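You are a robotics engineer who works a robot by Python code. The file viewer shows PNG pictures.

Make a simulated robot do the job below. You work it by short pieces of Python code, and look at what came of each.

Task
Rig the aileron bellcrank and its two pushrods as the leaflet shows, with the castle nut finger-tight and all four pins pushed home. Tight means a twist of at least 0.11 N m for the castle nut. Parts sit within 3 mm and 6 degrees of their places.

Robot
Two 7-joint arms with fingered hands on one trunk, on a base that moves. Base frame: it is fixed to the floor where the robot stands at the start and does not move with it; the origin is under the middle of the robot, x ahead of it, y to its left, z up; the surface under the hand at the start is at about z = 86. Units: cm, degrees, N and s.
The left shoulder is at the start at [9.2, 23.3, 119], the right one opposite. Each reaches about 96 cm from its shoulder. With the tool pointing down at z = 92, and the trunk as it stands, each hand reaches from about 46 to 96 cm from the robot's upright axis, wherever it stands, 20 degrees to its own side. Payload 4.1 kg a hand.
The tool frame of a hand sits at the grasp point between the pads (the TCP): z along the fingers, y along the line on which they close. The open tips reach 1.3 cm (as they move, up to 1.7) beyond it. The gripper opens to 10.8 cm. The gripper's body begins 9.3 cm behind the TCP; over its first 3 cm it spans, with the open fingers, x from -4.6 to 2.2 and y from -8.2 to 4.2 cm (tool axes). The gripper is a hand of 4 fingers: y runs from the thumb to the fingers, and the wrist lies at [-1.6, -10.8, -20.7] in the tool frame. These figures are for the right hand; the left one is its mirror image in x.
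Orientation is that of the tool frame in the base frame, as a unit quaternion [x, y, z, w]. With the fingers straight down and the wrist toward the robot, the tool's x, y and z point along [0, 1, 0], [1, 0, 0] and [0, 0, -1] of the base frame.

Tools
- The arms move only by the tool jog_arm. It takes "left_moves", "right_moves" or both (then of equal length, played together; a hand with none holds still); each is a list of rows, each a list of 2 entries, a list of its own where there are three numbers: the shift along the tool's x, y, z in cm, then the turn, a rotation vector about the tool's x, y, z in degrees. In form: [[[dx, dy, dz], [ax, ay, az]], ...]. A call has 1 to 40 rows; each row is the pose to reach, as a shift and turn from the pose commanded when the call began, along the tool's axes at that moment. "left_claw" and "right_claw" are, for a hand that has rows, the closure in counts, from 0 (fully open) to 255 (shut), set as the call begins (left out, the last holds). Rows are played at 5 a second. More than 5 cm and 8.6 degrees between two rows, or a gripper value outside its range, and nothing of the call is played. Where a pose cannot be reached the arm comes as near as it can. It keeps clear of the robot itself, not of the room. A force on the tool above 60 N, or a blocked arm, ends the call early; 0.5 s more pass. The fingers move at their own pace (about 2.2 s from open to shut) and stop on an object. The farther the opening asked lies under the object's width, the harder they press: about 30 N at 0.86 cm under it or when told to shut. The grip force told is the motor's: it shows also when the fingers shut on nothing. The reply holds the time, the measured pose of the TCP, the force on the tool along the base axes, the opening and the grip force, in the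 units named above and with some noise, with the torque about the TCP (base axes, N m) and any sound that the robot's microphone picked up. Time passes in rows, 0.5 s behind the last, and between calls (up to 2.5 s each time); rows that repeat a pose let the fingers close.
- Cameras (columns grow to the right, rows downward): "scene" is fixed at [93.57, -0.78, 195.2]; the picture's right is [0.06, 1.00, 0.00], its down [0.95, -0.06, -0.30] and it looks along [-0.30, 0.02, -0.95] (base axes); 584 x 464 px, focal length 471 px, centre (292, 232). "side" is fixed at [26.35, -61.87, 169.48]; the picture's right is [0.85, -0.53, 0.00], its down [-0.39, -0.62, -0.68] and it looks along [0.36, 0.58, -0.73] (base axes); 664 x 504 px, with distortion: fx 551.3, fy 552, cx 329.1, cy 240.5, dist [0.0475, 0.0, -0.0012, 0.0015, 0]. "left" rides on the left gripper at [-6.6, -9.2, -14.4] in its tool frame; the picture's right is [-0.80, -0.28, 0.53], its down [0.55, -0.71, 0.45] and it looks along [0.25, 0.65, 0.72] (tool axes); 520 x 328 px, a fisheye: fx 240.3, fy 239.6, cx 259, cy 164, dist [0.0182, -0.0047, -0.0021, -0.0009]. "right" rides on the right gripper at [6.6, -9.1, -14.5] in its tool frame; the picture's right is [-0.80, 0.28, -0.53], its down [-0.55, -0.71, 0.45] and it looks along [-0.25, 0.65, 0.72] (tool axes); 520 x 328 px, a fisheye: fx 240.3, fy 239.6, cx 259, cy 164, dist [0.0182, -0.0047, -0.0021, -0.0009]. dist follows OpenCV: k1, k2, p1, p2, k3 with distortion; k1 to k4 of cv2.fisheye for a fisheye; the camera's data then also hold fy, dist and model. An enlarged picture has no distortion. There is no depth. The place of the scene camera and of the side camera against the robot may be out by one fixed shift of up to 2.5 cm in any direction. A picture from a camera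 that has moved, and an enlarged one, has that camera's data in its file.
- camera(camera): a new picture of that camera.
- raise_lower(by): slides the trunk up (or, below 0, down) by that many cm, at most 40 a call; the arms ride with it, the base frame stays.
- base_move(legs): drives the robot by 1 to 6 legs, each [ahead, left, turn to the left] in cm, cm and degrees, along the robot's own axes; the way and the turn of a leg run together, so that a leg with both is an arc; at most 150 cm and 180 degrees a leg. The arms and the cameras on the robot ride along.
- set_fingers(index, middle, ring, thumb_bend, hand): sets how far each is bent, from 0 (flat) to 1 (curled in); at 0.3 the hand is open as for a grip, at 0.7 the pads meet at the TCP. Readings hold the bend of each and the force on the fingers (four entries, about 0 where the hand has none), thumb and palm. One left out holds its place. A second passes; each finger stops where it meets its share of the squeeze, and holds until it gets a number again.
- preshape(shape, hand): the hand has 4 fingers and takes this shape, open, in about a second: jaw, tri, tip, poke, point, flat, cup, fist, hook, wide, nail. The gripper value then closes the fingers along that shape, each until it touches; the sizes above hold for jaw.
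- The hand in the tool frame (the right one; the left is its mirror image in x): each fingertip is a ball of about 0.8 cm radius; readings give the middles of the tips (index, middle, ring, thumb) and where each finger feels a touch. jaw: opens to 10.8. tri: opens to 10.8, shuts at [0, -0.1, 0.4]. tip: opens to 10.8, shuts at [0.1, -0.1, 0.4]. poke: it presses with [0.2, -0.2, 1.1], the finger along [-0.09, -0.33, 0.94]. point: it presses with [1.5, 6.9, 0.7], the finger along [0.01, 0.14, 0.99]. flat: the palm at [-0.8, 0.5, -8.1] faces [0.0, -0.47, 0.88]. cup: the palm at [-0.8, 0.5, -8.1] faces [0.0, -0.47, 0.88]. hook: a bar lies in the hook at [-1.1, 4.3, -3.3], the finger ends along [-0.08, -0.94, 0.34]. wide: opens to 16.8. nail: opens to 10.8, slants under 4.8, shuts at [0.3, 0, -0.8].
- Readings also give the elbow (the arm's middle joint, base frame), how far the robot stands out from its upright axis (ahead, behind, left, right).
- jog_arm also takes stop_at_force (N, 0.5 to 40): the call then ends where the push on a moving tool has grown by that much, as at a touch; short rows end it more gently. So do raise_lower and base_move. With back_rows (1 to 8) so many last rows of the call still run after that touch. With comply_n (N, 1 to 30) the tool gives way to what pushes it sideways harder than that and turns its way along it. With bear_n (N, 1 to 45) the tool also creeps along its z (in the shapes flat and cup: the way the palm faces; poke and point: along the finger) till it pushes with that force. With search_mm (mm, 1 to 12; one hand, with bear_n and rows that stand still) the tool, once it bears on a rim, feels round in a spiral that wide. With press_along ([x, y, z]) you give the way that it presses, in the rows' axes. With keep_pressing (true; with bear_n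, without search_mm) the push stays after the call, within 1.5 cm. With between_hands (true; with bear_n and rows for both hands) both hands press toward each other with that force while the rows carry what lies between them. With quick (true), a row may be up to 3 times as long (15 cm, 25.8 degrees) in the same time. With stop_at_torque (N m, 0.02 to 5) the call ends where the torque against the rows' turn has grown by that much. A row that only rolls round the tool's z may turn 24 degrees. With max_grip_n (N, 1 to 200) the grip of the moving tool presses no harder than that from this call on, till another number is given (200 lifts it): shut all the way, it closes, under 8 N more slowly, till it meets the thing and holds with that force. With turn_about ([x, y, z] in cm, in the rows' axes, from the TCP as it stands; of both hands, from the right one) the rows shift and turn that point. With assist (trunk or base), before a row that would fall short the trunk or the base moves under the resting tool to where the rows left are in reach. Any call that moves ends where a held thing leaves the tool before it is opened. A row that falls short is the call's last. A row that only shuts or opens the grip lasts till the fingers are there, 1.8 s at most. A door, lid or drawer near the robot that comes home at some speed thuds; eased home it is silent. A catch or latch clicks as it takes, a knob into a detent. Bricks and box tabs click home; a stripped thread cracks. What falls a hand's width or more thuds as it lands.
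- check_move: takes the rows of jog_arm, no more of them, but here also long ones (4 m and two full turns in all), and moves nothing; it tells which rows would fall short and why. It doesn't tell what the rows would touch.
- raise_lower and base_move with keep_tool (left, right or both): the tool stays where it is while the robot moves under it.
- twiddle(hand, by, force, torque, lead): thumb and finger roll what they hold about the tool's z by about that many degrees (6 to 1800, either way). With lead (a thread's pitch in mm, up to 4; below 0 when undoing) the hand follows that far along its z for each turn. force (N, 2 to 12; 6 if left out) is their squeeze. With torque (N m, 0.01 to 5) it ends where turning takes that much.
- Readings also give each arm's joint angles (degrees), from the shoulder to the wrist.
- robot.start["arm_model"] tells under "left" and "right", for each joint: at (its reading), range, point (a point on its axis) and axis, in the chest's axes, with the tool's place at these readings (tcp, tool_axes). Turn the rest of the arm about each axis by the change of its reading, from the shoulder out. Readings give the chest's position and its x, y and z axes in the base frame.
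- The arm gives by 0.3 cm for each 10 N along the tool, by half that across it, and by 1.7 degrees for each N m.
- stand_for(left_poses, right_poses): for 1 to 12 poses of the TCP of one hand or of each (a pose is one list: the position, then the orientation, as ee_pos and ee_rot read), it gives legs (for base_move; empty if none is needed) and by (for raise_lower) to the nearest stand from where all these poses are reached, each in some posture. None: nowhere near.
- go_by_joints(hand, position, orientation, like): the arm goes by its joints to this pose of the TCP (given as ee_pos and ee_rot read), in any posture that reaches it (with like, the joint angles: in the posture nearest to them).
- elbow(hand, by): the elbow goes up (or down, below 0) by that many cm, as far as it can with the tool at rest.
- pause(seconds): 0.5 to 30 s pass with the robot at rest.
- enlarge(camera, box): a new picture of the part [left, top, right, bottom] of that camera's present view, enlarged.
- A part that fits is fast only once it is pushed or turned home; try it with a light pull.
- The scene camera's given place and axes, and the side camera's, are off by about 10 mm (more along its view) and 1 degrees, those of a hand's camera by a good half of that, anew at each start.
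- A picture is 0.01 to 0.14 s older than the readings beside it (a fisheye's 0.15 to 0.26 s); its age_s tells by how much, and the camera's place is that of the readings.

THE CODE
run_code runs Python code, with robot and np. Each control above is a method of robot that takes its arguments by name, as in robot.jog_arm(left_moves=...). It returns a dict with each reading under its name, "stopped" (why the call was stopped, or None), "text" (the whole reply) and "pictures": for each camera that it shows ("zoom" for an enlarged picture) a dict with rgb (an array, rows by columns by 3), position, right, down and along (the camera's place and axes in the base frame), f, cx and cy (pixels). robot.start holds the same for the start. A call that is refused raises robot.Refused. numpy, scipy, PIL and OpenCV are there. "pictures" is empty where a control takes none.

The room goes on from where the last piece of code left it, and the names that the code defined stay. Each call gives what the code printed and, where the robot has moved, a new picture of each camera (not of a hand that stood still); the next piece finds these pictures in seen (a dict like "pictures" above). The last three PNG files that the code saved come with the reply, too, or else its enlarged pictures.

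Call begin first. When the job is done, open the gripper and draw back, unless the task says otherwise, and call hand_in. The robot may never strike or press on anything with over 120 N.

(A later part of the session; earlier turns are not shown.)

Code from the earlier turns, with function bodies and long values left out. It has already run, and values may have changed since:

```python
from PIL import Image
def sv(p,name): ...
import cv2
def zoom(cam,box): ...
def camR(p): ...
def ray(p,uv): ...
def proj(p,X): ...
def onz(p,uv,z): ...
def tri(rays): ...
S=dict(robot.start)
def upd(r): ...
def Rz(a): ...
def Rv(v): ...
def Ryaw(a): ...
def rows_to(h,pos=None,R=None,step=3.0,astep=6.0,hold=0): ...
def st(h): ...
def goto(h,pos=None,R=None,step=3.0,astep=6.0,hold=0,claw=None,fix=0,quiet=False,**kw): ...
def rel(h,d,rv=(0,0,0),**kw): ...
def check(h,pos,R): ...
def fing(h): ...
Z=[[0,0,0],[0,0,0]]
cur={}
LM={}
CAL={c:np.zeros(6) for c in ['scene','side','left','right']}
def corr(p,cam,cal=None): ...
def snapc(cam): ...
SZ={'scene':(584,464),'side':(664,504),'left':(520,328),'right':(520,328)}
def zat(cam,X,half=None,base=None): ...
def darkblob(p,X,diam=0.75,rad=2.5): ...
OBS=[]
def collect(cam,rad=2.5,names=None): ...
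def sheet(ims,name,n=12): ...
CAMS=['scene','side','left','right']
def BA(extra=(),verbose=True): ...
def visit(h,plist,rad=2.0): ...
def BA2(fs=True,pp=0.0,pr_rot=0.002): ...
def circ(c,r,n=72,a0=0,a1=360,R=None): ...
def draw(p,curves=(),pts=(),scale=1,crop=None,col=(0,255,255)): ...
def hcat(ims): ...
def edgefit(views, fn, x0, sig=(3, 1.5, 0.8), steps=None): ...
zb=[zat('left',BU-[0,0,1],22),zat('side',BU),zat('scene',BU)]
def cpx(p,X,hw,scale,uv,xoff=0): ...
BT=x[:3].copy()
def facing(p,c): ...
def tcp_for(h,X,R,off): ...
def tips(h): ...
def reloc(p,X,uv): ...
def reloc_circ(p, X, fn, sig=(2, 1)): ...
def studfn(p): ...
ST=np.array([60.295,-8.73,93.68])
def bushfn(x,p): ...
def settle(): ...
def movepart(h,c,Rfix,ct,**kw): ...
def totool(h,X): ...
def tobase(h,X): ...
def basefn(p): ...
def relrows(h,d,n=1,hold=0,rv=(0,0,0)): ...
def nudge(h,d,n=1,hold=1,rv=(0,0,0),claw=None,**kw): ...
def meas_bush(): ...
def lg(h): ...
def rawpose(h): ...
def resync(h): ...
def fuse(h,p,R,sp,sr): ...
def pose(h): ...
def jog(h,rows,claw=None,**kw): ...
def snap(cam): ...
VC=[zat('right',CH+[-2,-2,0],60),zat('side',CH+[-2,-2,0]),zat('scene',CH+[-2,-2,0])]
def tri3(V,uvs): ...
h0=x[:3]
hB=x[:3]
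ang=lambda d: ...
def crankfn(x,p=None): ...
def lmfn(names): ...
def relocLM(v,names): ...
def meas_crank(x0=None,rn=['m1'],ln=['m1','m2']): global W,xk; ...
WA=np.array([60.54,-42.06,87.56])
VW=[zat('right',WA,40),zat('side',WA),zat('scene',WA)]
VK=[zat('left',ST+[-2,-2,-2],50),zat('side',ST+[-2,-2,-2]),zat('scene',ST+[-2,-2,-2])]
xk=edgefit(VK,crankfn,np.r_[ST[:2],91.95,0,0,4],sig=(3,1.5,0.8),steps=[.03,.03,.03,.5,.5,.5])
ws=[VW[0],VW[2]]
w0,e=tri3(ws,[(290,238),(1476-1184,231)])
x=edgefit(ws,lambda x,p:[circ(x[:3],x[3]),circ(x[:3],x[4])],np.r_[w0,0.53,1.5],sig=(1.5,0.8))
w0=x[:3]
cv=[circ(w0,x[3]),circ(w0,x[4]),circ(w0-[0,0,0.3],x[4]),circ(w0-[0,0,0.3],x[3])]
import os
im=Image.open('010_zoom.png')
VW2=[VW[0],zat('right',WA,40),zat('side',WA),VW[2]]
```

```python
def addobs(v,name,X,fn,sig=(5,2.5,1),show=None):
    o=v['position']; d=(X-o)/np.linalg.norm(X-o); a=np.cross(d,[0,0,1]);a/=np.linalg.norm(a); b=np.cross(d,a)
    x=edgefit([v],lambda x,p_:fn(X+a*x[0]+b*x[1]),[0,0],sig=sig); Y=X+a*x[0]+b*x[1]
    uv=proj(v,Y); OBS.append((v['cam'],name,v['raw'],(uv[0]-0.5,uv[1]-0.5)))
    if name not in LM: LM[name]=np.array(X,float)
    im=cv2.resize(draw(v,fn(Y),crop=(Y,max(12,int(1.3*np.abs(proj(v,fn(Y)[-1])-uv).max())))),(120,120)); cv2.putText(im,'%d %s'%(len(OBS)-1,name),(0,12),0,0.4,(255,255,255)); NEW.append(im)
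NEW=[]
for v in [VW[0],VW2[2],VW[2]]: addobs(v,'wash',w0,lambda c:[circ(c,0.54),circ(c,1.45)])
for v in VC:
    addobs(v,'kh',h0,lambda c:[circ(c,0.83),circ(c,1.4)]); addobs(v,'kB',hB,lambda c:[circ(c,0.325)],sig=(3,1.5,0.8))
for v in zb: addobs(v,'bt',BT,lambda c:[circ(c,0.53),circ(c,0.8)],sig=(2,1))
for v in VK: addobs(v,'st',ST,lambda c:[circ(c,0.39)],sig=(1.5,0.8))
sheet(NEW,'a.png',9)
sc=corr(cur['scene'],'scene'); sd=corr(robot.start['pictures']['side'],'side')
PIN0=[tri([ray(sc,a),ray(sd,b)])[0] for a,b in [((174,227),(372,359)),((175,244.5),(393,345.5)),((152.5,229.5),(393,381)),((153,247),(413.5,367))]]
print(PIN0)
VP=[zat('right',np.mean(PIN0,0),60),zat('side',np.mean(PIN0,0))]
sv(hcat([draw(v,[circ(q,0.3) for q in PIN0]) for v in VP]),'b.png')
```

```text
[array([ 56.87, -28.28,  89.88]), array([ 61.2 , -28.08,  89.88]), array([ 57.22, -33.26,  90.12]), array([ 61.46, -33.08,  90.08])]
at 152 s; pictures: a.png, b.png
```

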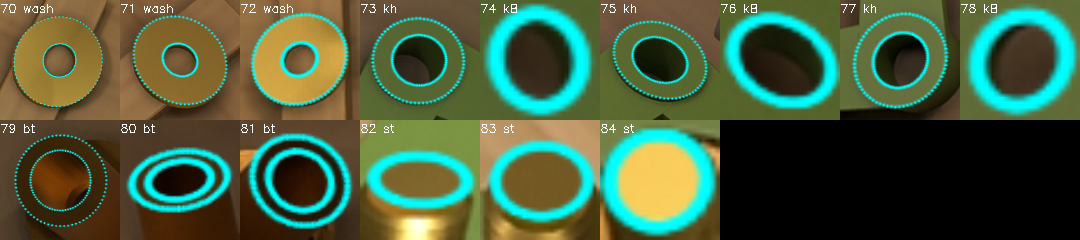

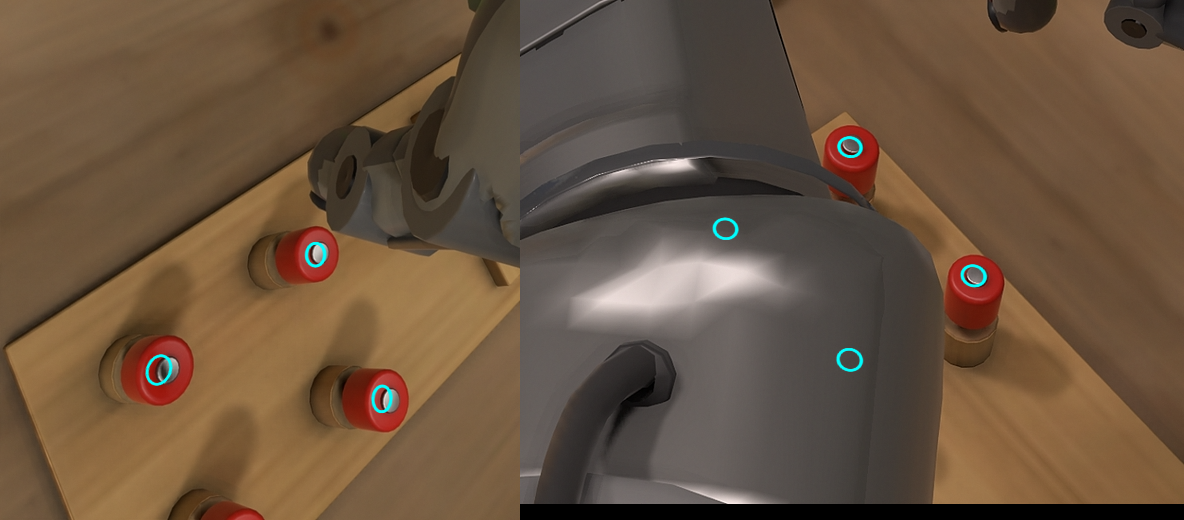

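```python
def button(p,X,rad=0.8):
    uv=proj(p,X); c=(np.array(X)-p['position'])@np.array(p['along']); dpx=0.56*p['f']/c
    g=cv2.GaussianBlur(p['rgb'].astype(np.float32),(0,0),0.8); red=((g[...,0]-g[...,1])/(g[...,0]+10)>0.42).astype(np.uint8)
    cs,hi=cv2.findContours(red,cv2.RETR_CCOMP,cv2.CHAIN_APPROX_NONE); best=None
    if hi is None: return None
    for ct,h_ in zip(cs,hi[0]):
        if h_[3]<0 or len(ct)<12: continue
        (x,y),(a,b),an=cv2.fitEllipse(ct); A=cv2.contourArea(ct)
        if not(0.6*dpx<max(a,b)<1.7*dpx) or abs(A/(np.pi*a*b/4)-1)>0.08: continue
        e=np.hypot(x-uv[0],y-uv[1])
        if e<rad*p['f']/c and (best is None or e<best[0]): best=(e,x,y,max(a,b)/dpx*0.56)
    return best
for i,q in enumerate(PIN0): LM['p%d'%i]=q.copy()
def collect_pins(cam):
    b=snap(cam); pc=corr(b,cam); W_,H=SZ[cam]; out=[]
    for i in range(4):
        n='p%d'%i; X=LM[n]; u,v=proj(pc,X)
        if not(12<u<W_-12 and 12<v<H-12): continue
        z=zat(cam,X); d=button(z,X)
        if d: OBS.append((cam,n,z['raw'],(d[1],d[2]))); out.append((n,round(float(d[0]),1),round(d[3],2)))
    print(cam,out)
SCREWS=['cNR','cFR','cFL','cNL','ailp','stkp','m1','m2']
collect_pins('right'); collect('right',1.0,['cFR'])
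goto('right',[62,-47,97],Ryaw(0)); settle(); collect_pins('right'); collect('right',1.0,['cFR']); collect_pins('scene'); NEW=[]
addobs(zat('right',w0),'wash',w0,lambda c:[circ(c,0.54),circ(c,1.45)])
goto('right',[62,-40,97],Ryaw(55)); settle(); collect_pins('right'); collect('right',1.0,['cFR','cNR','m1','ailp'])
goto('right',[58,-40,96],Ryaw(90)); settle(); collect_pins('right'); collect('right',1.0,['cFR','cNR','m1','ailp']); print(S['right_joint angles'])
collect_pins('side'); collect('left',1.0,['m2','ailp','cFR','cNR']); collect_pins('left')
s,names=BA2(False,0.06,0.0013); print(names)
```

```text
right [('p1', 11.3, np.float64(0.74)), ('p2', 13.1, np.float64(0.71)), ('p3', 7.3, np.float64(0.67))]
right []
right t=154.4 p [ 61.99 -46.95  97.03] yaw 0.2 z [-0.001, -0.001, -1.0] F [-1.0, -0.2, -0.6] T [0.0, 0.01, -0.01] w 4.24 gf 0.1 stop: None
right [('p1', 1.6, np.float64(0.86)), ('p2', 11.1, np.float64(0.85)), ('p3', 4.6, np.float64(0.76))]
right [('cFR', np.float64(3.3), np.float64(1.04))]
scene [('p0', 7.3, np.float64(0.64)), ('p1', 5.0, np.float64(0.65)), ('p2', 5.7, np.float64(0.63)), ('p3', 3.0, np.float64(0.64))]
right t=157.2 p [ 61.99 -40.08  96.95] yaw 55.0 z [0.002, -0.001, -1.0] F [-0.5, 0.6, -0.3] T [-0.03, 0.0, -0.03] w 4.24 gf 0.1 stop: None
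right [('p0', 2.9, np.float64(0.66)), ('p1', 2.9, np.float64(0.62)), ('p2', 12.2, np.float64(0.64)), ('p3', 5.4, np.float64(0.59))]
right [('cNR', np.float64(2.7), np.float64(1.0)), ('cFR', np.float64(2.3), np.float64(0.77)), ('m1', np.float64(3.5), np.float64(0.63))]
right t=159.4 p [ 57.99 -40.    96.01] yaw 89.9 z [-0.002, 0.003, -1.0] F [0.2, 0.1, 0.2] T [-0.01, 0.03, -0.01] w 4.24 gf 0.0 stop: None
right [('p0', 8.0, np.float64(0.6)), ('p2', 1.9, np.float64(0.59))]
right [('cNR', np.float64(3.9), np.float64(0.81)), ('m1', np.float64(2.6), np.float64(0.55))]
[72.1, 84.4, -71.2, 94.6, 134.0, -70.6, -71.8]
side [('p0', 1.5, np.float64(0.59)), ('p1', 3.9, np.float64(0.6)), ('p2', 5.6, np.float64(0.6))]
left [('ailp', np.float64(5.1), np.float64(0.82)), ('m2', np.float64(3.5), np.float64(0.65))]
left []
scene [-1.77  0.1   0.76] [-0.18  0.21 -0.71] f-0.0000 rms 0.015
side [ 0.8   1.85 -0.23] [ 0.21 -0.43 -0.95] f-0.0000 rms 0.007
left [-0.03 -0.05  0.39] [-0.46 -0.18 -0.6 ] f-0.0000 rms 0.012
right [ 0.29 -0.48  0.08] [-0.29 -0.54 -0.11] f-0.0000 rms 0.008
[[50.96, -19.75, 87.88], [80.88, -17.96, 87.85], [78.21, 26.95, 87.8], [48.27, 25.16, 87.81], [77.33, -8.67, 91.86], [56.51, 21.15, 91.81], [58.81, -10.37, 89.66], [61.79, -7.0, 89.67], [60.52, -41.95, 87.79], [79.49, -36.56, 88.07], [79.84, -42.55, 87.88], [58.53, 41.04, 88.42], [60.34, -8.66, 93.71], [56.79, -28.41, 90.18], [61.18, -28.14, 90.17], [57.09, -33.39, 90.2], [61.47, -33.13, 90.19]]
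scene [ 94   0 196] [-0. -0. -0.] [-0.    0.   -0.01]
side [ 26 -62 170] [-0. -0. -0.] [ 0.   -0.   -0.01]
left [ 40  28 130] [ 0.05 -0.   -0.02] [-0.01  0.01  0.01]
right [ 44 -24 130] [0.01 0.05 0.02] [-0.09  0.04  0.01]
right [ 50 -12 124] [-0.03 -0.06 -0.02] [ 0.02 -0.01  0.07]
right [ 50 -10 122] [ 0.07 -0.03 -0.  ] [ 0.01 -0.05  0.02]
right [ 44 -26 116] [ 0.01  0.02 -0.03] [ 0.05 -0.02 -0.  ]
right [ 54 -14 120] [-0.07 -0.07 -0.  ] [ 0.07 -0.01  0.02]
right [ 64  -2 118] [ 0.   -0.02  0.04] [-0.   -0.04 -0.01]
right [ 48  14 116] [-0.03  0.02  0.01] [-0.02  0.04 -0.03]
right [ 50 -28 122] [-0.03 -0.02 -0.04] [ 0.06 -0.    0.04]
left [ 46  22 118] [-0.01  0.04  0.06] [-0.04  0.04 -0.02]
left [ 48  10 118] [-0.02 -0.07 -0.1 ] [-0.03 -0.11  0.01]
left [ 52   0 120] [-0.02  0.02  0.  ] [ 0.07  0.   -0.02]
right [ 52 -38 110] [0.04 0.08 0.  ] [-0.04  0.03 -0.02]
right [ 68 -36 114] [0.07 0.03 0.01] [-0.06 -0.01 -0.02]
left [ 48  38 114] [ 0.03 -0.    0.01] [-0.02  0.01  0.  ]
left [ 54  14 112] [-0.04  0.07  0.03] [0.03 0.04 0.  ]
right [ 66 -22 112] [-0.01  0.01 -0.02] [ 0.01  0.02 -0.  ]
right [ 52 -40 112] [ 0.03 -0.02  0.06] [-0.02 -0.02  0.01]
right [ 52 -44 112] [-0.    0.    0.05] [ 0.01 -0.01 -0.08]
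right [ 52 -50 110] [-0.06 -0.04 -0.04] [ 0.    0.03 -0.01]
['cNR', 'cFR', 'cFL', 'cNL', 'ailp', 'stkp', 'm1', 'm2', 'wash', 'kh', 'kB', 'bt', 'st', 'p0', 'p1', 'p2', 'p3']
at 160 s; pictures: scene, right, side, 479_zoom.png, 480_zoom.png, 481_zoom.png
```

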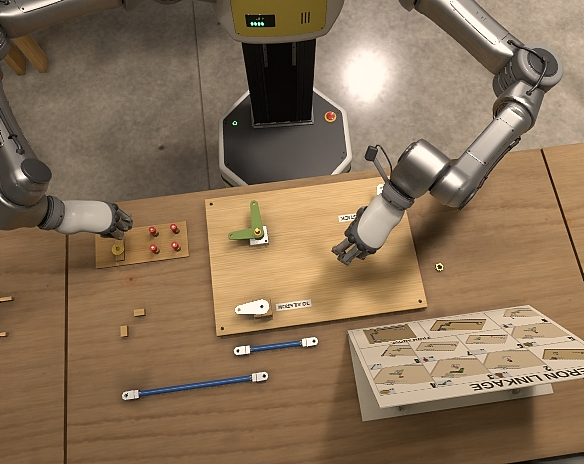

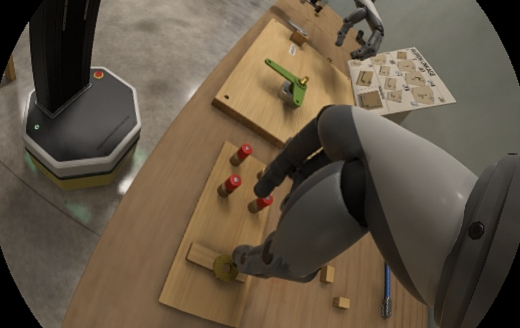

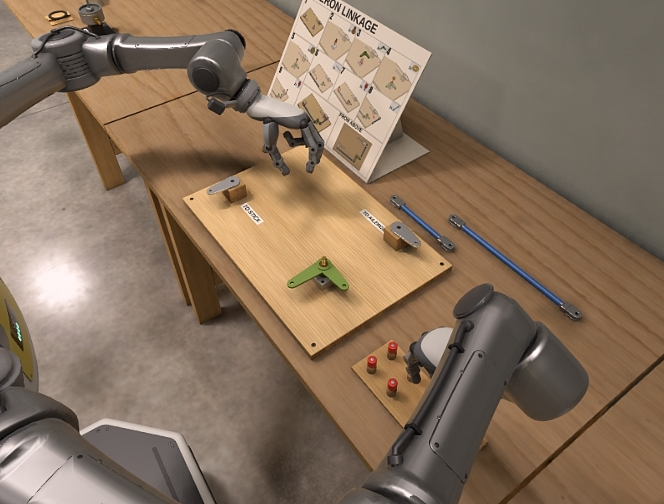

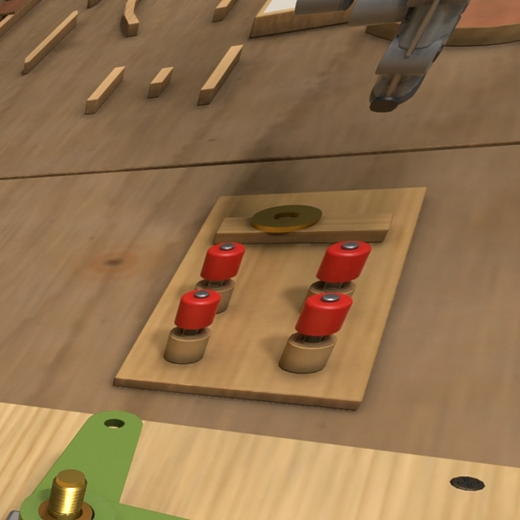

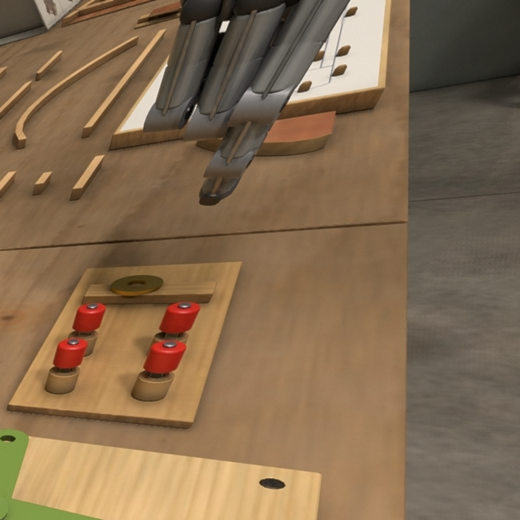

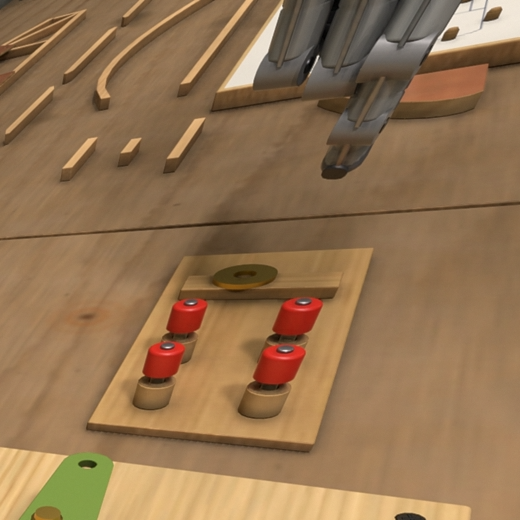

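```python
for i,c in enumerate(CAMS): CAL[c]=s.x[6*i:6*i+6].copy()
for i,n in enumerate(names): LM[n]=s.x[24+3*i:27+3*i].copy()
def recal(v): return corr(dict(v['raw'],rgb=v['rgb']),v['cam'])
ST=np.r_[((LM['m1']+LM['m2'])/2)[:2]*0.7+LM['st'][:2]*0.3,93.71]; SB=np.r_[ST[:2],89.61]; print(ST)
w0=LM['wash']
vs=[recal(VW2[2]),recal(VW[2])]
# side view pixel positions taken from the scaled crop
f=lambda uv: cpx(VW2[2],np.array([60.52,-42.13,87.52]),130,2,uv,520)
for a,b in [(f((861,61)),(1511-1184,299)),(f((967,171)),(1462-1184,304)),(f((567,488)),(1459-1184,134))]: print('rail',tri3(vs,[a,b]))
snap('side'); v=zat('left',w0,22)
def box(c,sx,sy,a): return np.vstack([np.linspace(np.array(c)+Rz(a)@[p[0]*sx/2,p[1]*sy/2,0],np.array(c)+Rz(a)@[q[0]*sx/2,q[1]*sy/2,0],20) for p,q in [((1,1),(1,-1)),((1,-1),(-1,-1)),((-1,-1),(-1,1)),((-1,1),(1,1))]])
cv=[circ(w0,0.54),circ(w0,1.45),circ(w0-[0,0,0.3],1.45),box([59.8,-41.75,87.49],7,2,3.5),box([59.8,-41.75,86.6],7,2,3.5)]
sv(hcat([draw(q,cv,crop=(w0,200),scale=1.5) for q in [recal(VW[0])]+vs]),'a.png'); sv(draw(v,cv),'b.png')
```

```text
[60.31 -8.68 93.71]
rail (array([ 63.21, -40.61,  87.4 ]), [0.025, 0.025])
rail (array([ 63.29, -42.48,  87.47]), [0.004, 0.004])
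rail (array([ 56.37, -42.87,  87.45]), [0.005, 0.005])
at 160 s; pictures: a.png, b.png
```

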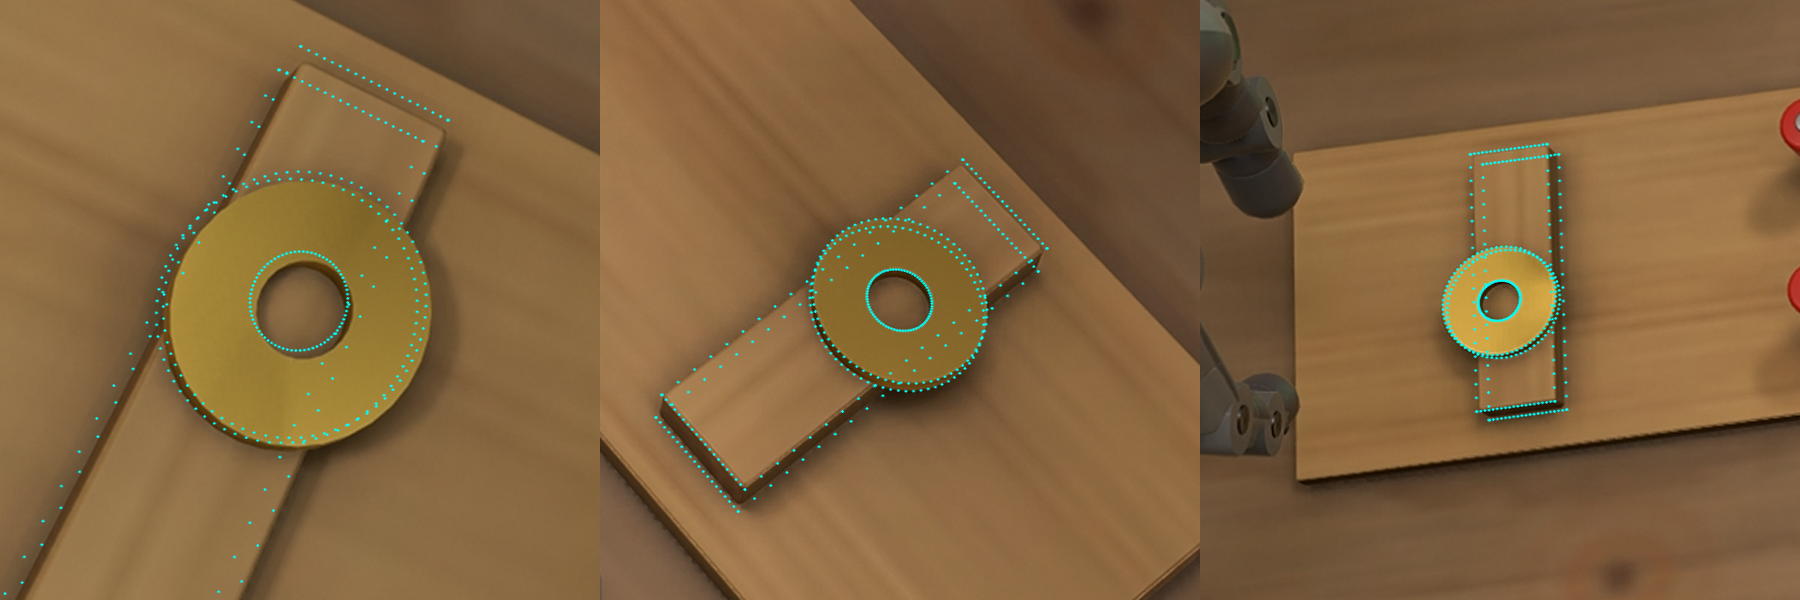

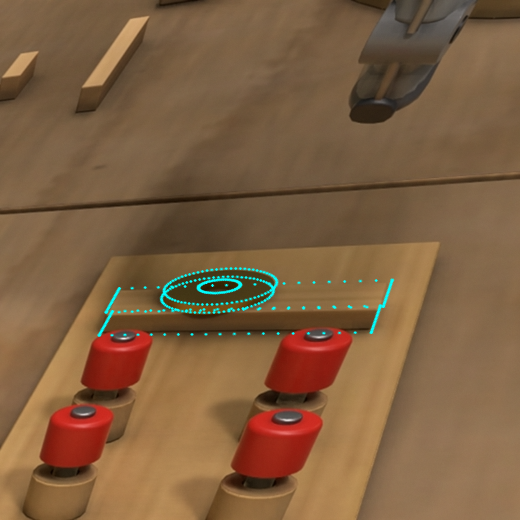

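```python
Rg=Ryaw(-86.5); G=tcp_for('right',[w0[0],w0[1],87.64],Rg,[0,0.03,0.36])
goto('right',[62,-42,99],Ryaw(20)); 
upd(robot.preshape(shape='tri',hand='right'))
goto('right',[62,-42,99],Ryaw(-30),claw=160)
print(check('right',G,Rg)[:300])
```

```text
right t=162.7 p [ 62.02 -42.06  99.05] yaw 20.0 z [0.005, -0.002, -1.0] F [-0.5, 0.3, -0.5] T [0.01, 0.0, 0.02] w 4.24 gf 0.0 stop: None
right t=165.9 p [ 62.04 -42.06  98.97] yaw -29.9 z [0.001, -0.005, -1.0] F [-0.4, -0.7, -0.6] T [-0.01, 0.04, -0.01] w 4.05 gf 0.1 stop: None
every row is in reach
right fingertips at the last pose, as now bent (base frame): [[61.5, -44.5, 87.6], [59.7, -44.6, 87.6], [57.7, -41.2, 94.1], [60.0, -38.9, 87.8]]
at 166 s; pictures: scene, right, side
```

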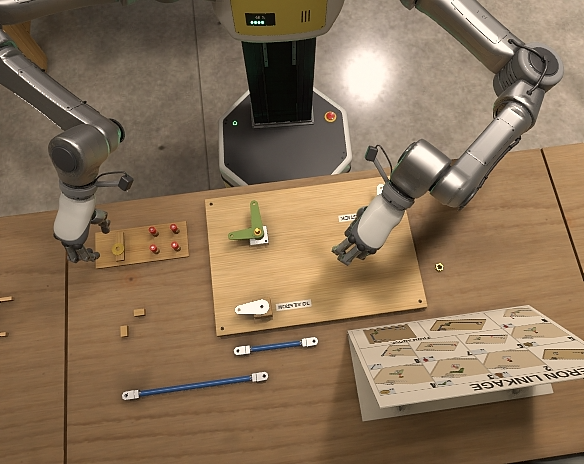

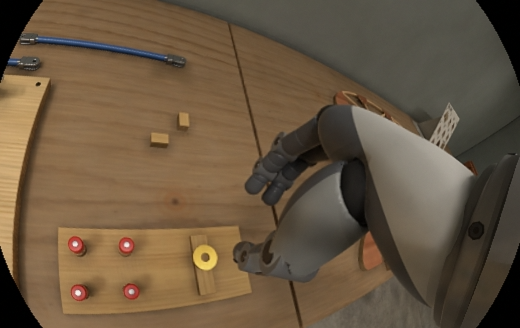

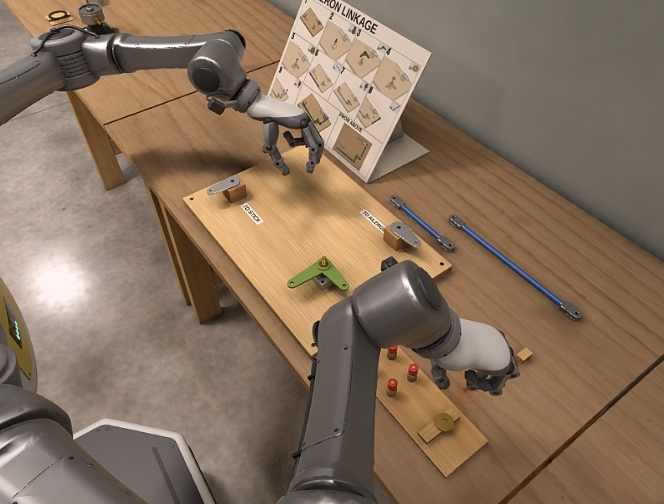

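```python
goto('right',G+[0,0,8],Rg); snap('right'); goto('right',G+[0,0,2],Rg,step=1.5,hold=1); settle(); print(S['right_joint angles'],S['right_elbow']); 
for c in CAMS: snap(c)
cv=[circ(w0,0.54),circ(w0,1.45)]
V=[zat('right',w0,50),zat('side',w0),zat('left',w0,22)]
T=tips('right')[[0,1,3]]; print(T)
sv(hcat([draw(v,cv+[circ(t-[0,0,2],0.7) for t in T],T) for v in V]),'a.png')
```

```text
right t=168.4 p [ 60.44 -41.86  96.01] yaw -86.5 z [-0.003, 0.002, -1.0] F [0.2, -0.4, -0.1] T [-0.01, 0.01, -0.01] w 4.06 gf 0.1 stop: None
right t=169.7 p [ 60.48 -41.89  90.02] yaw -86.5 z [0.001, 0.0, -1.0] F [-0.2, -0.1, -0.3] T [-0.03, 0.02, 0.01] w 4.06 gf 0.1 stop: None
[73.9, 71.6, -85.8, 114.3, 65.7, -101.6, 146.2] [32.79, -53.63, 119.81]
[[ 61.43 -44.61  89.63]
 [ 59.64 -44.8   89.58]
 [ 59.99 -39.1   89.72]]
at 170 s; pictures: scene, right, side, a.png
```

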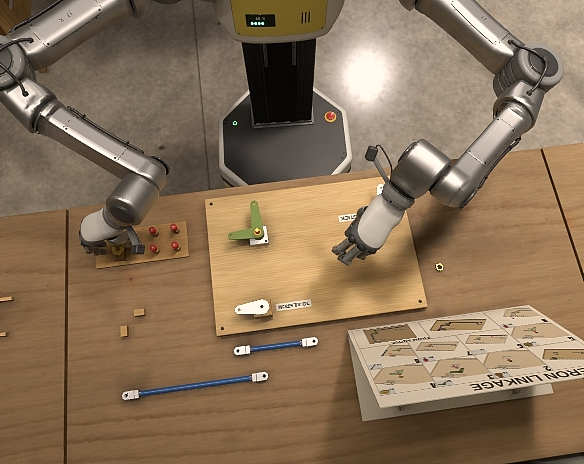

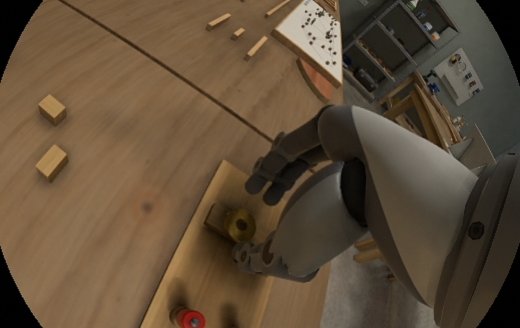

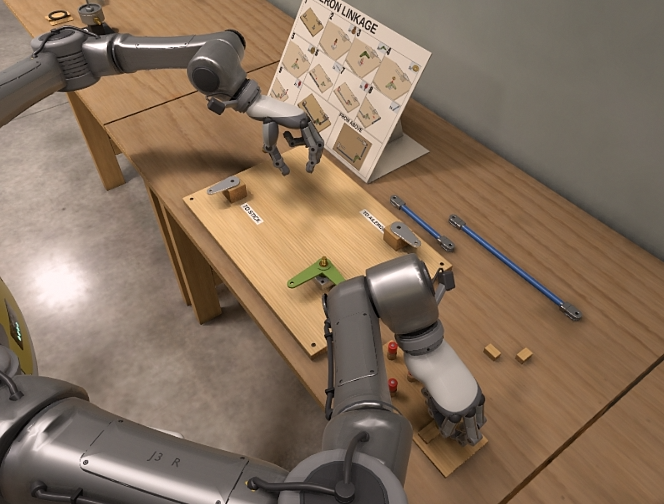

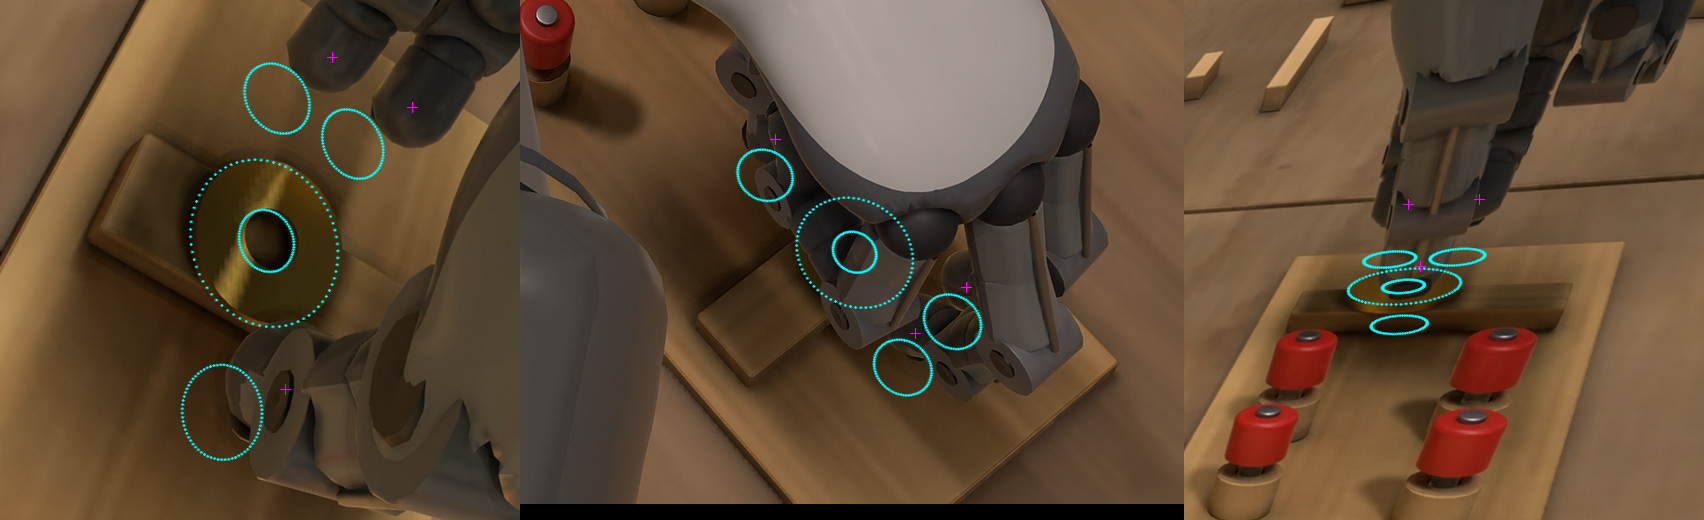

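```python
r=goto('right',G,Rg,step=0.4,hold=1,stop_at_force=4)
if not r['stopped']:
    jog('right',[Z]*7,255,max_grip_n=6); st('right'); fing('right'); print(S.get('right_touch'))
snap('right'); V=[zat('right',w0,50),zat('side',w0),zat('left',w0,22)]
sv(hcat([draw(v,cv,tips('right')[[0,1,3]]) for v in V]),'a.png')
```

```text
right t=171.6 p [ 60.52 -41.92  88.01] yaw -86.5 z [0.0, 0.0, -1.0] F [-0.3, 0.2, -0.4] T [-0.01, 0.04, 0.0] w 4.06 gf 0.1 stop: None
right t=173.9 p [ 60.52 -41.92  88.01] yaw -86.5 z [0.0, 0.0, -1.0] F [0.0, -0.8, 1.4] T [0.02, 0.0, 0.02] w 2.11 gf 6.3 stop: None
tri w 2.11 bend [0.63, 0.64, 1.0, 0.6] tips [[0.88, 1.63, 0.54], [-0.95, 1.63, 0.4], [-2.7, -0.62, -7.01], [-0.08, -2.11, 0.29]] ff [3.2, 2.8, 0.0, 0.1, 5.3, 0.0] gf 6.3
[[0.7, 1.03, 0.51], [-0.72, 1.15, 0.43], None, [0.0, -1.55, 0.47]]
at 174 s; pictures: scene, right, side, a.png
```

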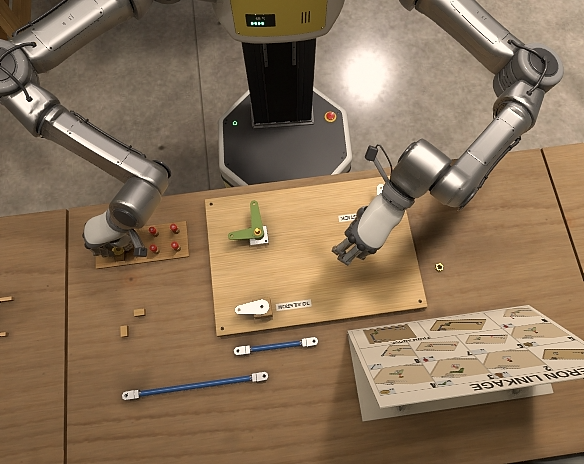

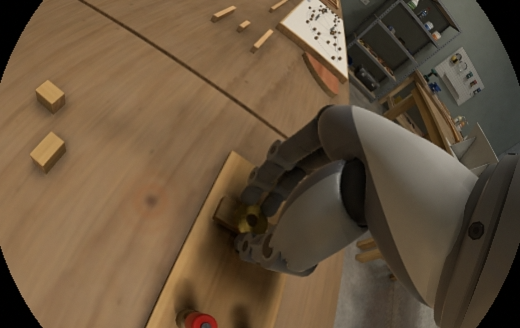

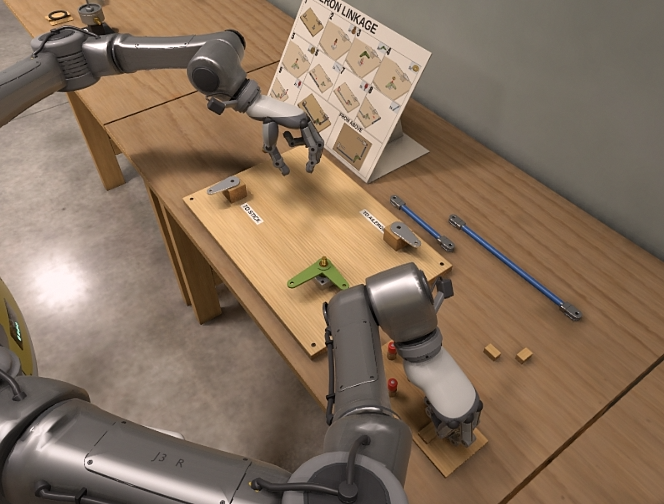

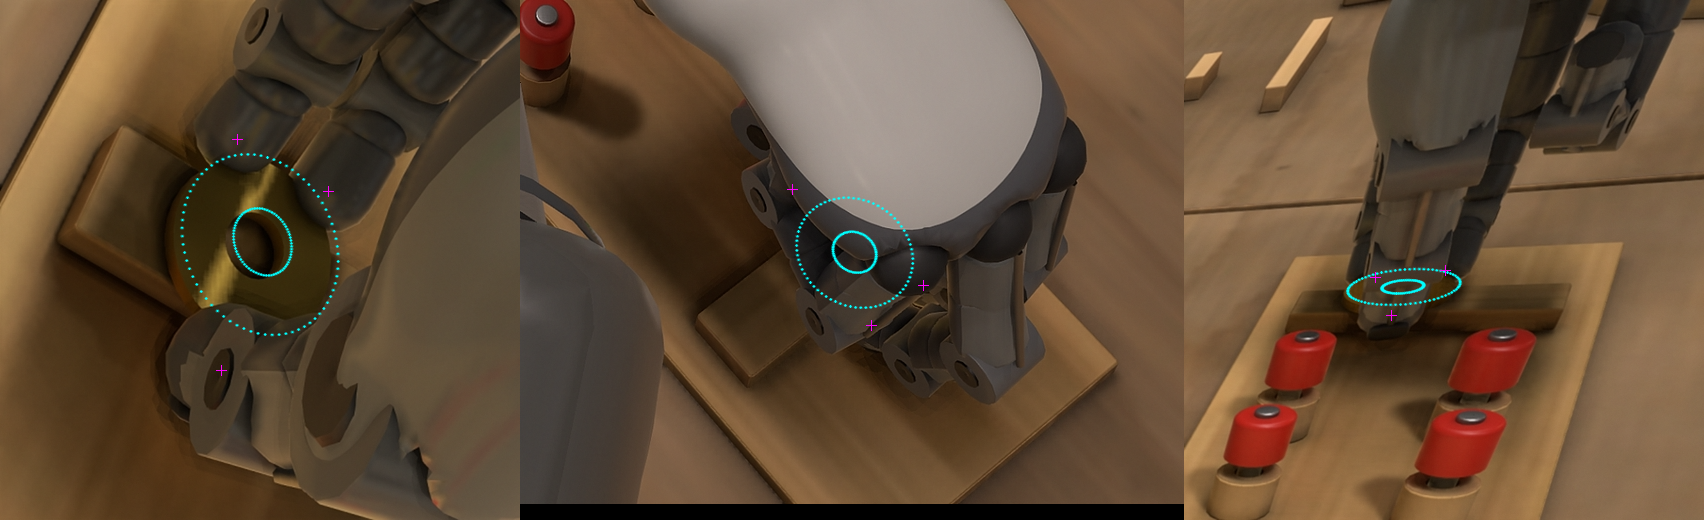

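```python
wa_t=totool('right',w0)
nudge('right',[0,0,1.2],n=4); jog('right',[Z]*3,255,max_grip_n=8); fing('right'); print(S.get('right_touch'))
snap('right'); c=tobase('right',wa_t); V=[zat('right',c,40),zat('left',c,22)]
def washfn(x,p=None):
    Rw=Rv([x[3],x[4],0]); return [circ(x[:3],0.54,R=Rw),circ(x[:3],1.45,R=Rw)]
x=edgefit(V[:1],washfn,np.r_[c,0,0],sig=(4,2,1),steps=[.03,.03,.03,1,1]); print(c,x)
sv(hcat([draw(v,washfn(x),tips('right')[[0,1,3]]) for v in V]),'a.png')
```

```text
right t=175.4 p [ 60.55 -41.9   89.23] yaw -86.4 z [0.001, 0.0, -1.0] F [0.0, -0.1, -0.8] T [0.01, 0.02, 0.0] w 1.29 gf 5.0 stop: None
tri w 1.1 bend [0.67, 0.68, 1.0, 0.64] tips [[1.09, 1.09, 0.41], [-0.84, 1.09, 0.43], [-2.7, -0.43, -7.16], [0.03, -1.6, 0.28]] ff [4.1, 3.7, 0.0, 0.0, 7.9, 0.0] gf 8.2
[[0.88, 0.6, 0.61], [-0.79, 0.59, 0.53], None, [0.13, -1.91, 1.2]]
[ 60.53 -41.98  89.01] [ 60.6  -42.29  89.21   3.22 -11.66]
at 176 s; pictures: scene, right, side, a.png
```

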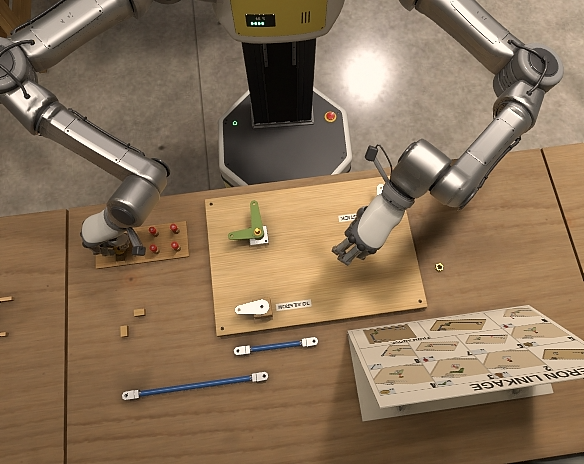

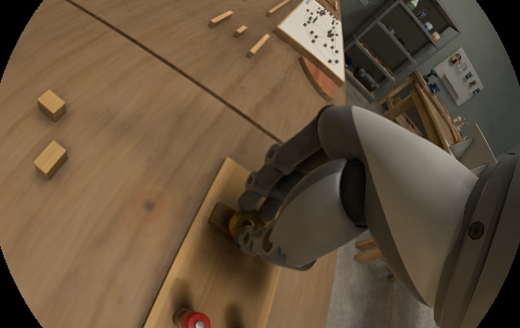

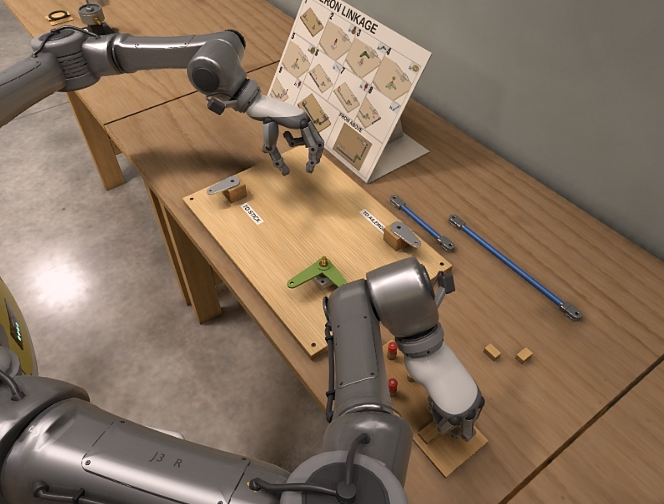

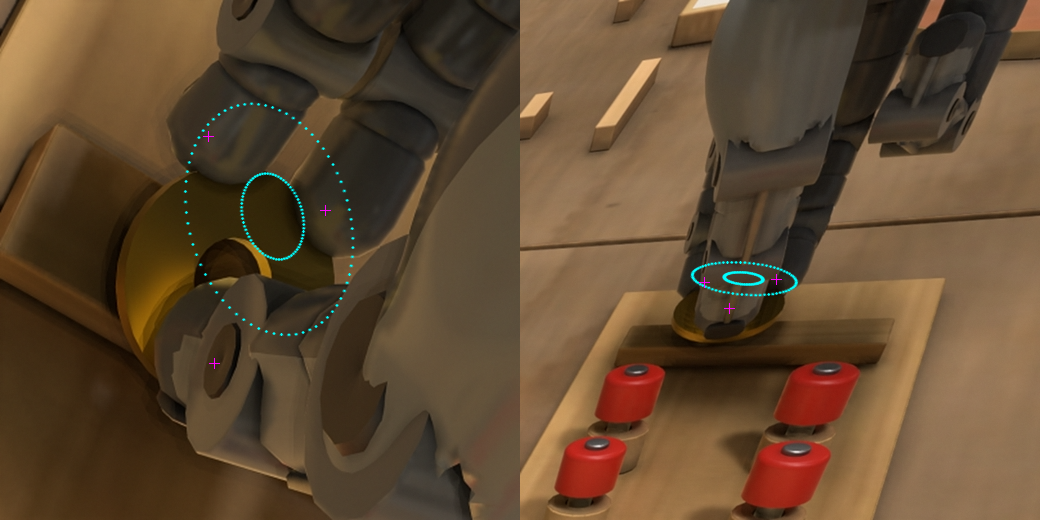

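```python
p,R=pose('right')
c=tobase('right',[0.05,-0.6,0.75]); V=[V[0],V[1],zat('side',c)]
best=None
for tx in (-10,-15,-22):
    x=edgefit(V[:2],washfn,np.r_[c,tx,0],sig=(5,2.5,1),steps=[.03,.03,.03,1,1]); print(x,totool('right',x[:3]))
sv(hcat([draw(v,washfn(x),tips('right')[[0,1,3]]) for v in V]),'a.png')
```

```text
[ 60.48 -41.61  88.36 -13.49   7.72] [-0.05 -0.32  0.88]
[ 60.48 -41.61  88.36 -13.5    7.56] [-0.04 -0.32  0.88]
[ 60.63 -41.52  88.46 -30.88  -3.94] [ 0.1  -0.4   0.78]
at 176 s; pictures: a.png
```

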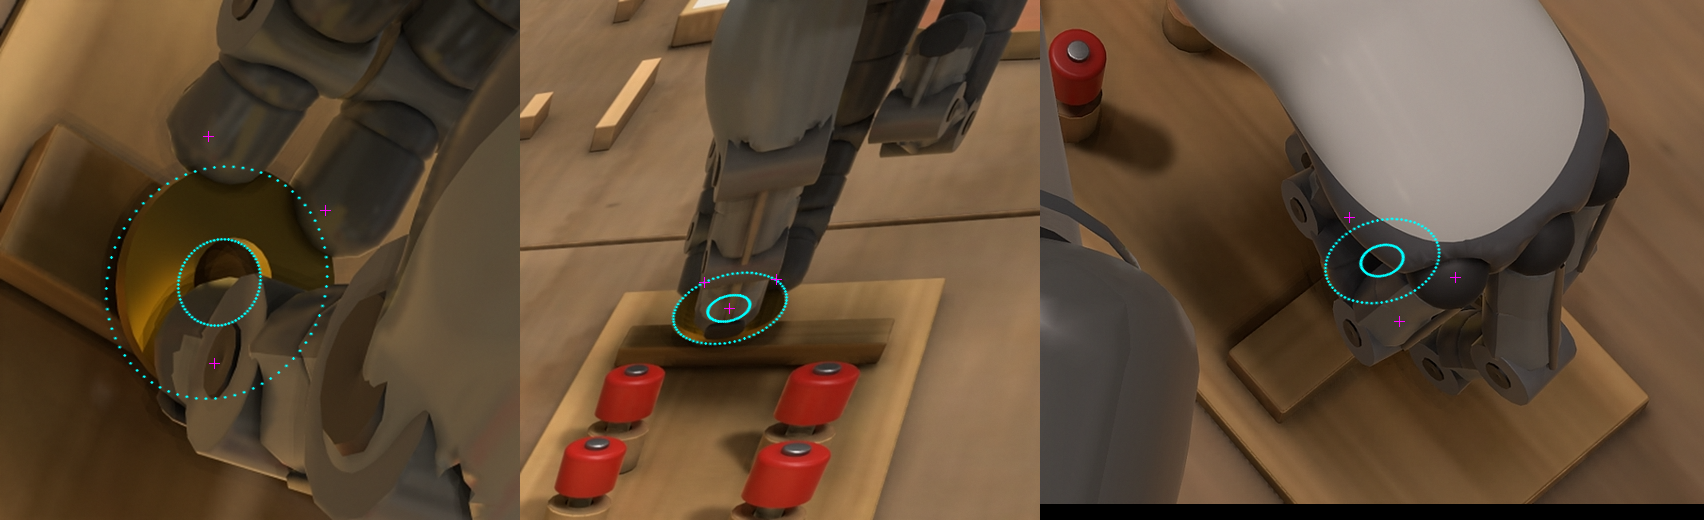

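```python
c=np.array([60.55,-41.55,88.4])
movepart('right',c,Rv([10,0,0]),[59.8,-41.75,88.5],step=0.4,astep=2.5,hold=1); fing('right')
nudge('right',[0,0,-0.8],n=8,stop_at_force=2.5); fing('right'); print(S.get('right_touch'))
snap('right'); c=np.array([59.8,-41.75,87.8]); V=[zat('right',c,40),zat('left',c,22)]
sv(hcat([draw(v,washfn(np.r_[c,0,0]),tips('right')[[0,1,3]]) for v in V]),'a.png')
```

```text
right t=177.5 p [ 59.81 -42.27  89.27] yaw -86.4 z [0.001, 0.174, -0.985] F [0.1, 0.3, 0.1] T [-0.01, -0.01, -0.05] w 1.1 gf 8.2 stop: None
tri w 1.1 bend [0.67, 0.68, 1.0, 0.64] tips [[1.09, 1.09, 0.41], [-0.84, 1.09, 0.43], [-2.7, -0.43, -7.16], [0.03, -1.6, 0.28]] ff [4.2, 3.6, 0.1, 0.1, 7.9, 0.0] gf 8.2
right t=179.8 p [ 59.8  -42.29  88.46] yaw -86.4 z [0.001, 0.174, -0.985] F [0.3, -0.5, 0.8] T [0.01, 0.01, -0.01] w 1.01 gf 7.8 stop: None
tri w 1.01 bend [0.66, 0.68, 1.0, 0.64] tips [[0.99, 1.12, 0.5], [-0.84, 1.09, 0.43], [-2.7, -0.43, -7.16], [0.03, -1.6, 0.28]] ff [4.2, 4.2, 0.0, 0.0, 8.0, 0.0] gf 7.8
[[0.78, 0.59, 0.61], [-0.71, 0.63, 0.42], None, [0.13, -1.77, 1.26]]
at 180 s; pictures: scene, right, side, a.png
```

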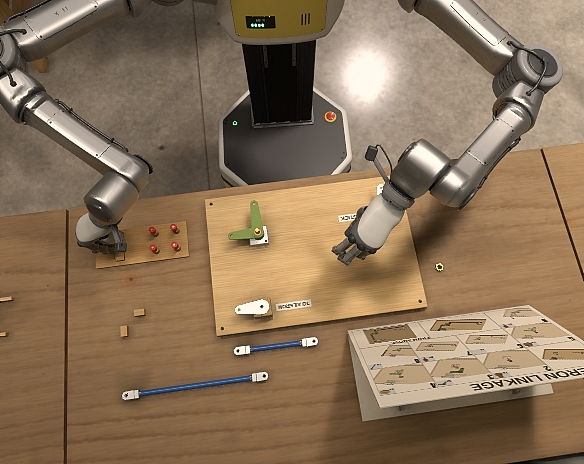

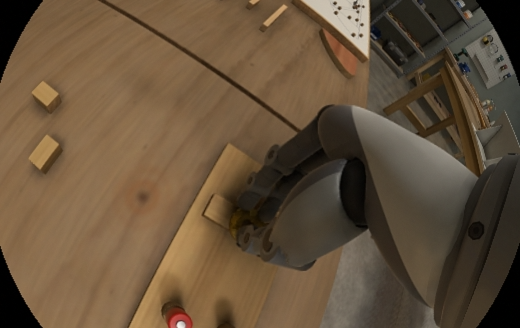

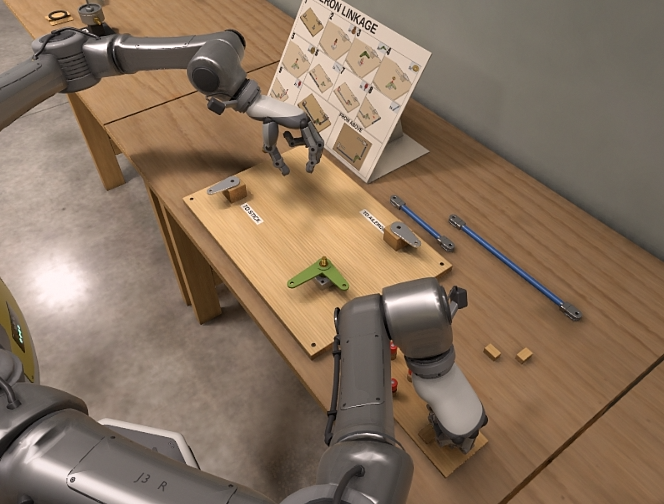

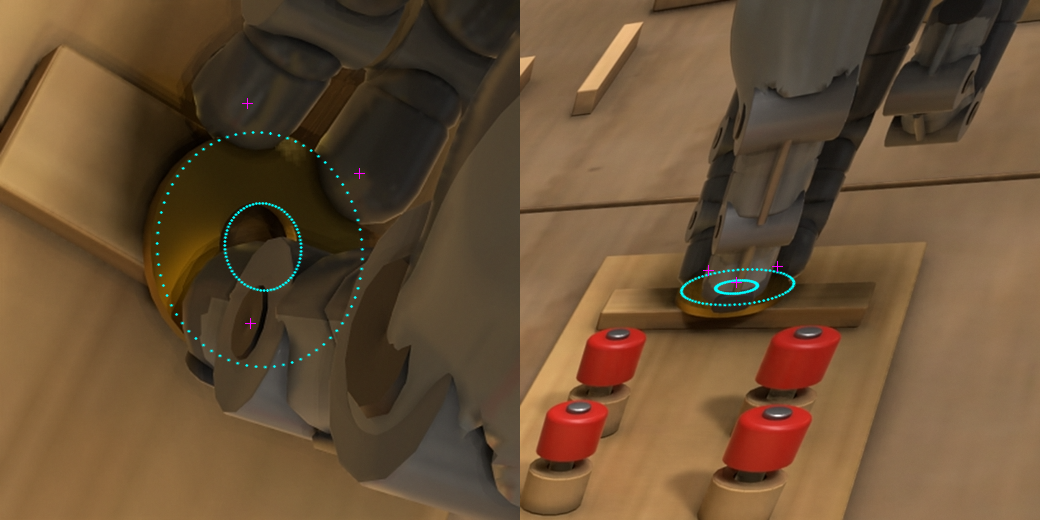

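```python
nudge('right',[0,0,0.1])
jog('right',[Z]*4,170); fing('right')
nudge('right',[0,0,5],n=6); settle()
snap('right'); V=[zat('right',c,40),zat('left',c,22)]
sv(hcat([draw(v,washfn(np.r_[c,0,0])) for v in V]),'a.png')
```

```text
right t=180.7 p [ 59.82 -42.27  88.56] yaw -86.4 z [0.001, 0.173, -0.985] F [-0.1, -0.3, 0.9] T [-0.04, 0.02, 0.0] w 1.02 gf 8.0 stop: None
tri w 3.47 bend [0.56, 0.56, 0.95, 0.57] tips [[0.91, 2.62, 0.48], [-0.84, 2.63, 0.51], [-2.7, -0.87, -6.06], [-0.21, -2.63, 0.32]] ff [0.1, 0.1, 0.1, 0.1, 0.0, 0.0] gf 0.0
right t=184.2 p [ 59.87 -42.26  93.59] yaw -86.4 z [0.001, 0.173, -0.985] F [0.8, 0.9, -0.1] T [0.0, 0.0, 0.0] w 3.47 gf 0.0 stop: None
at 185 s; pictures: scene, right, side, a.png
```

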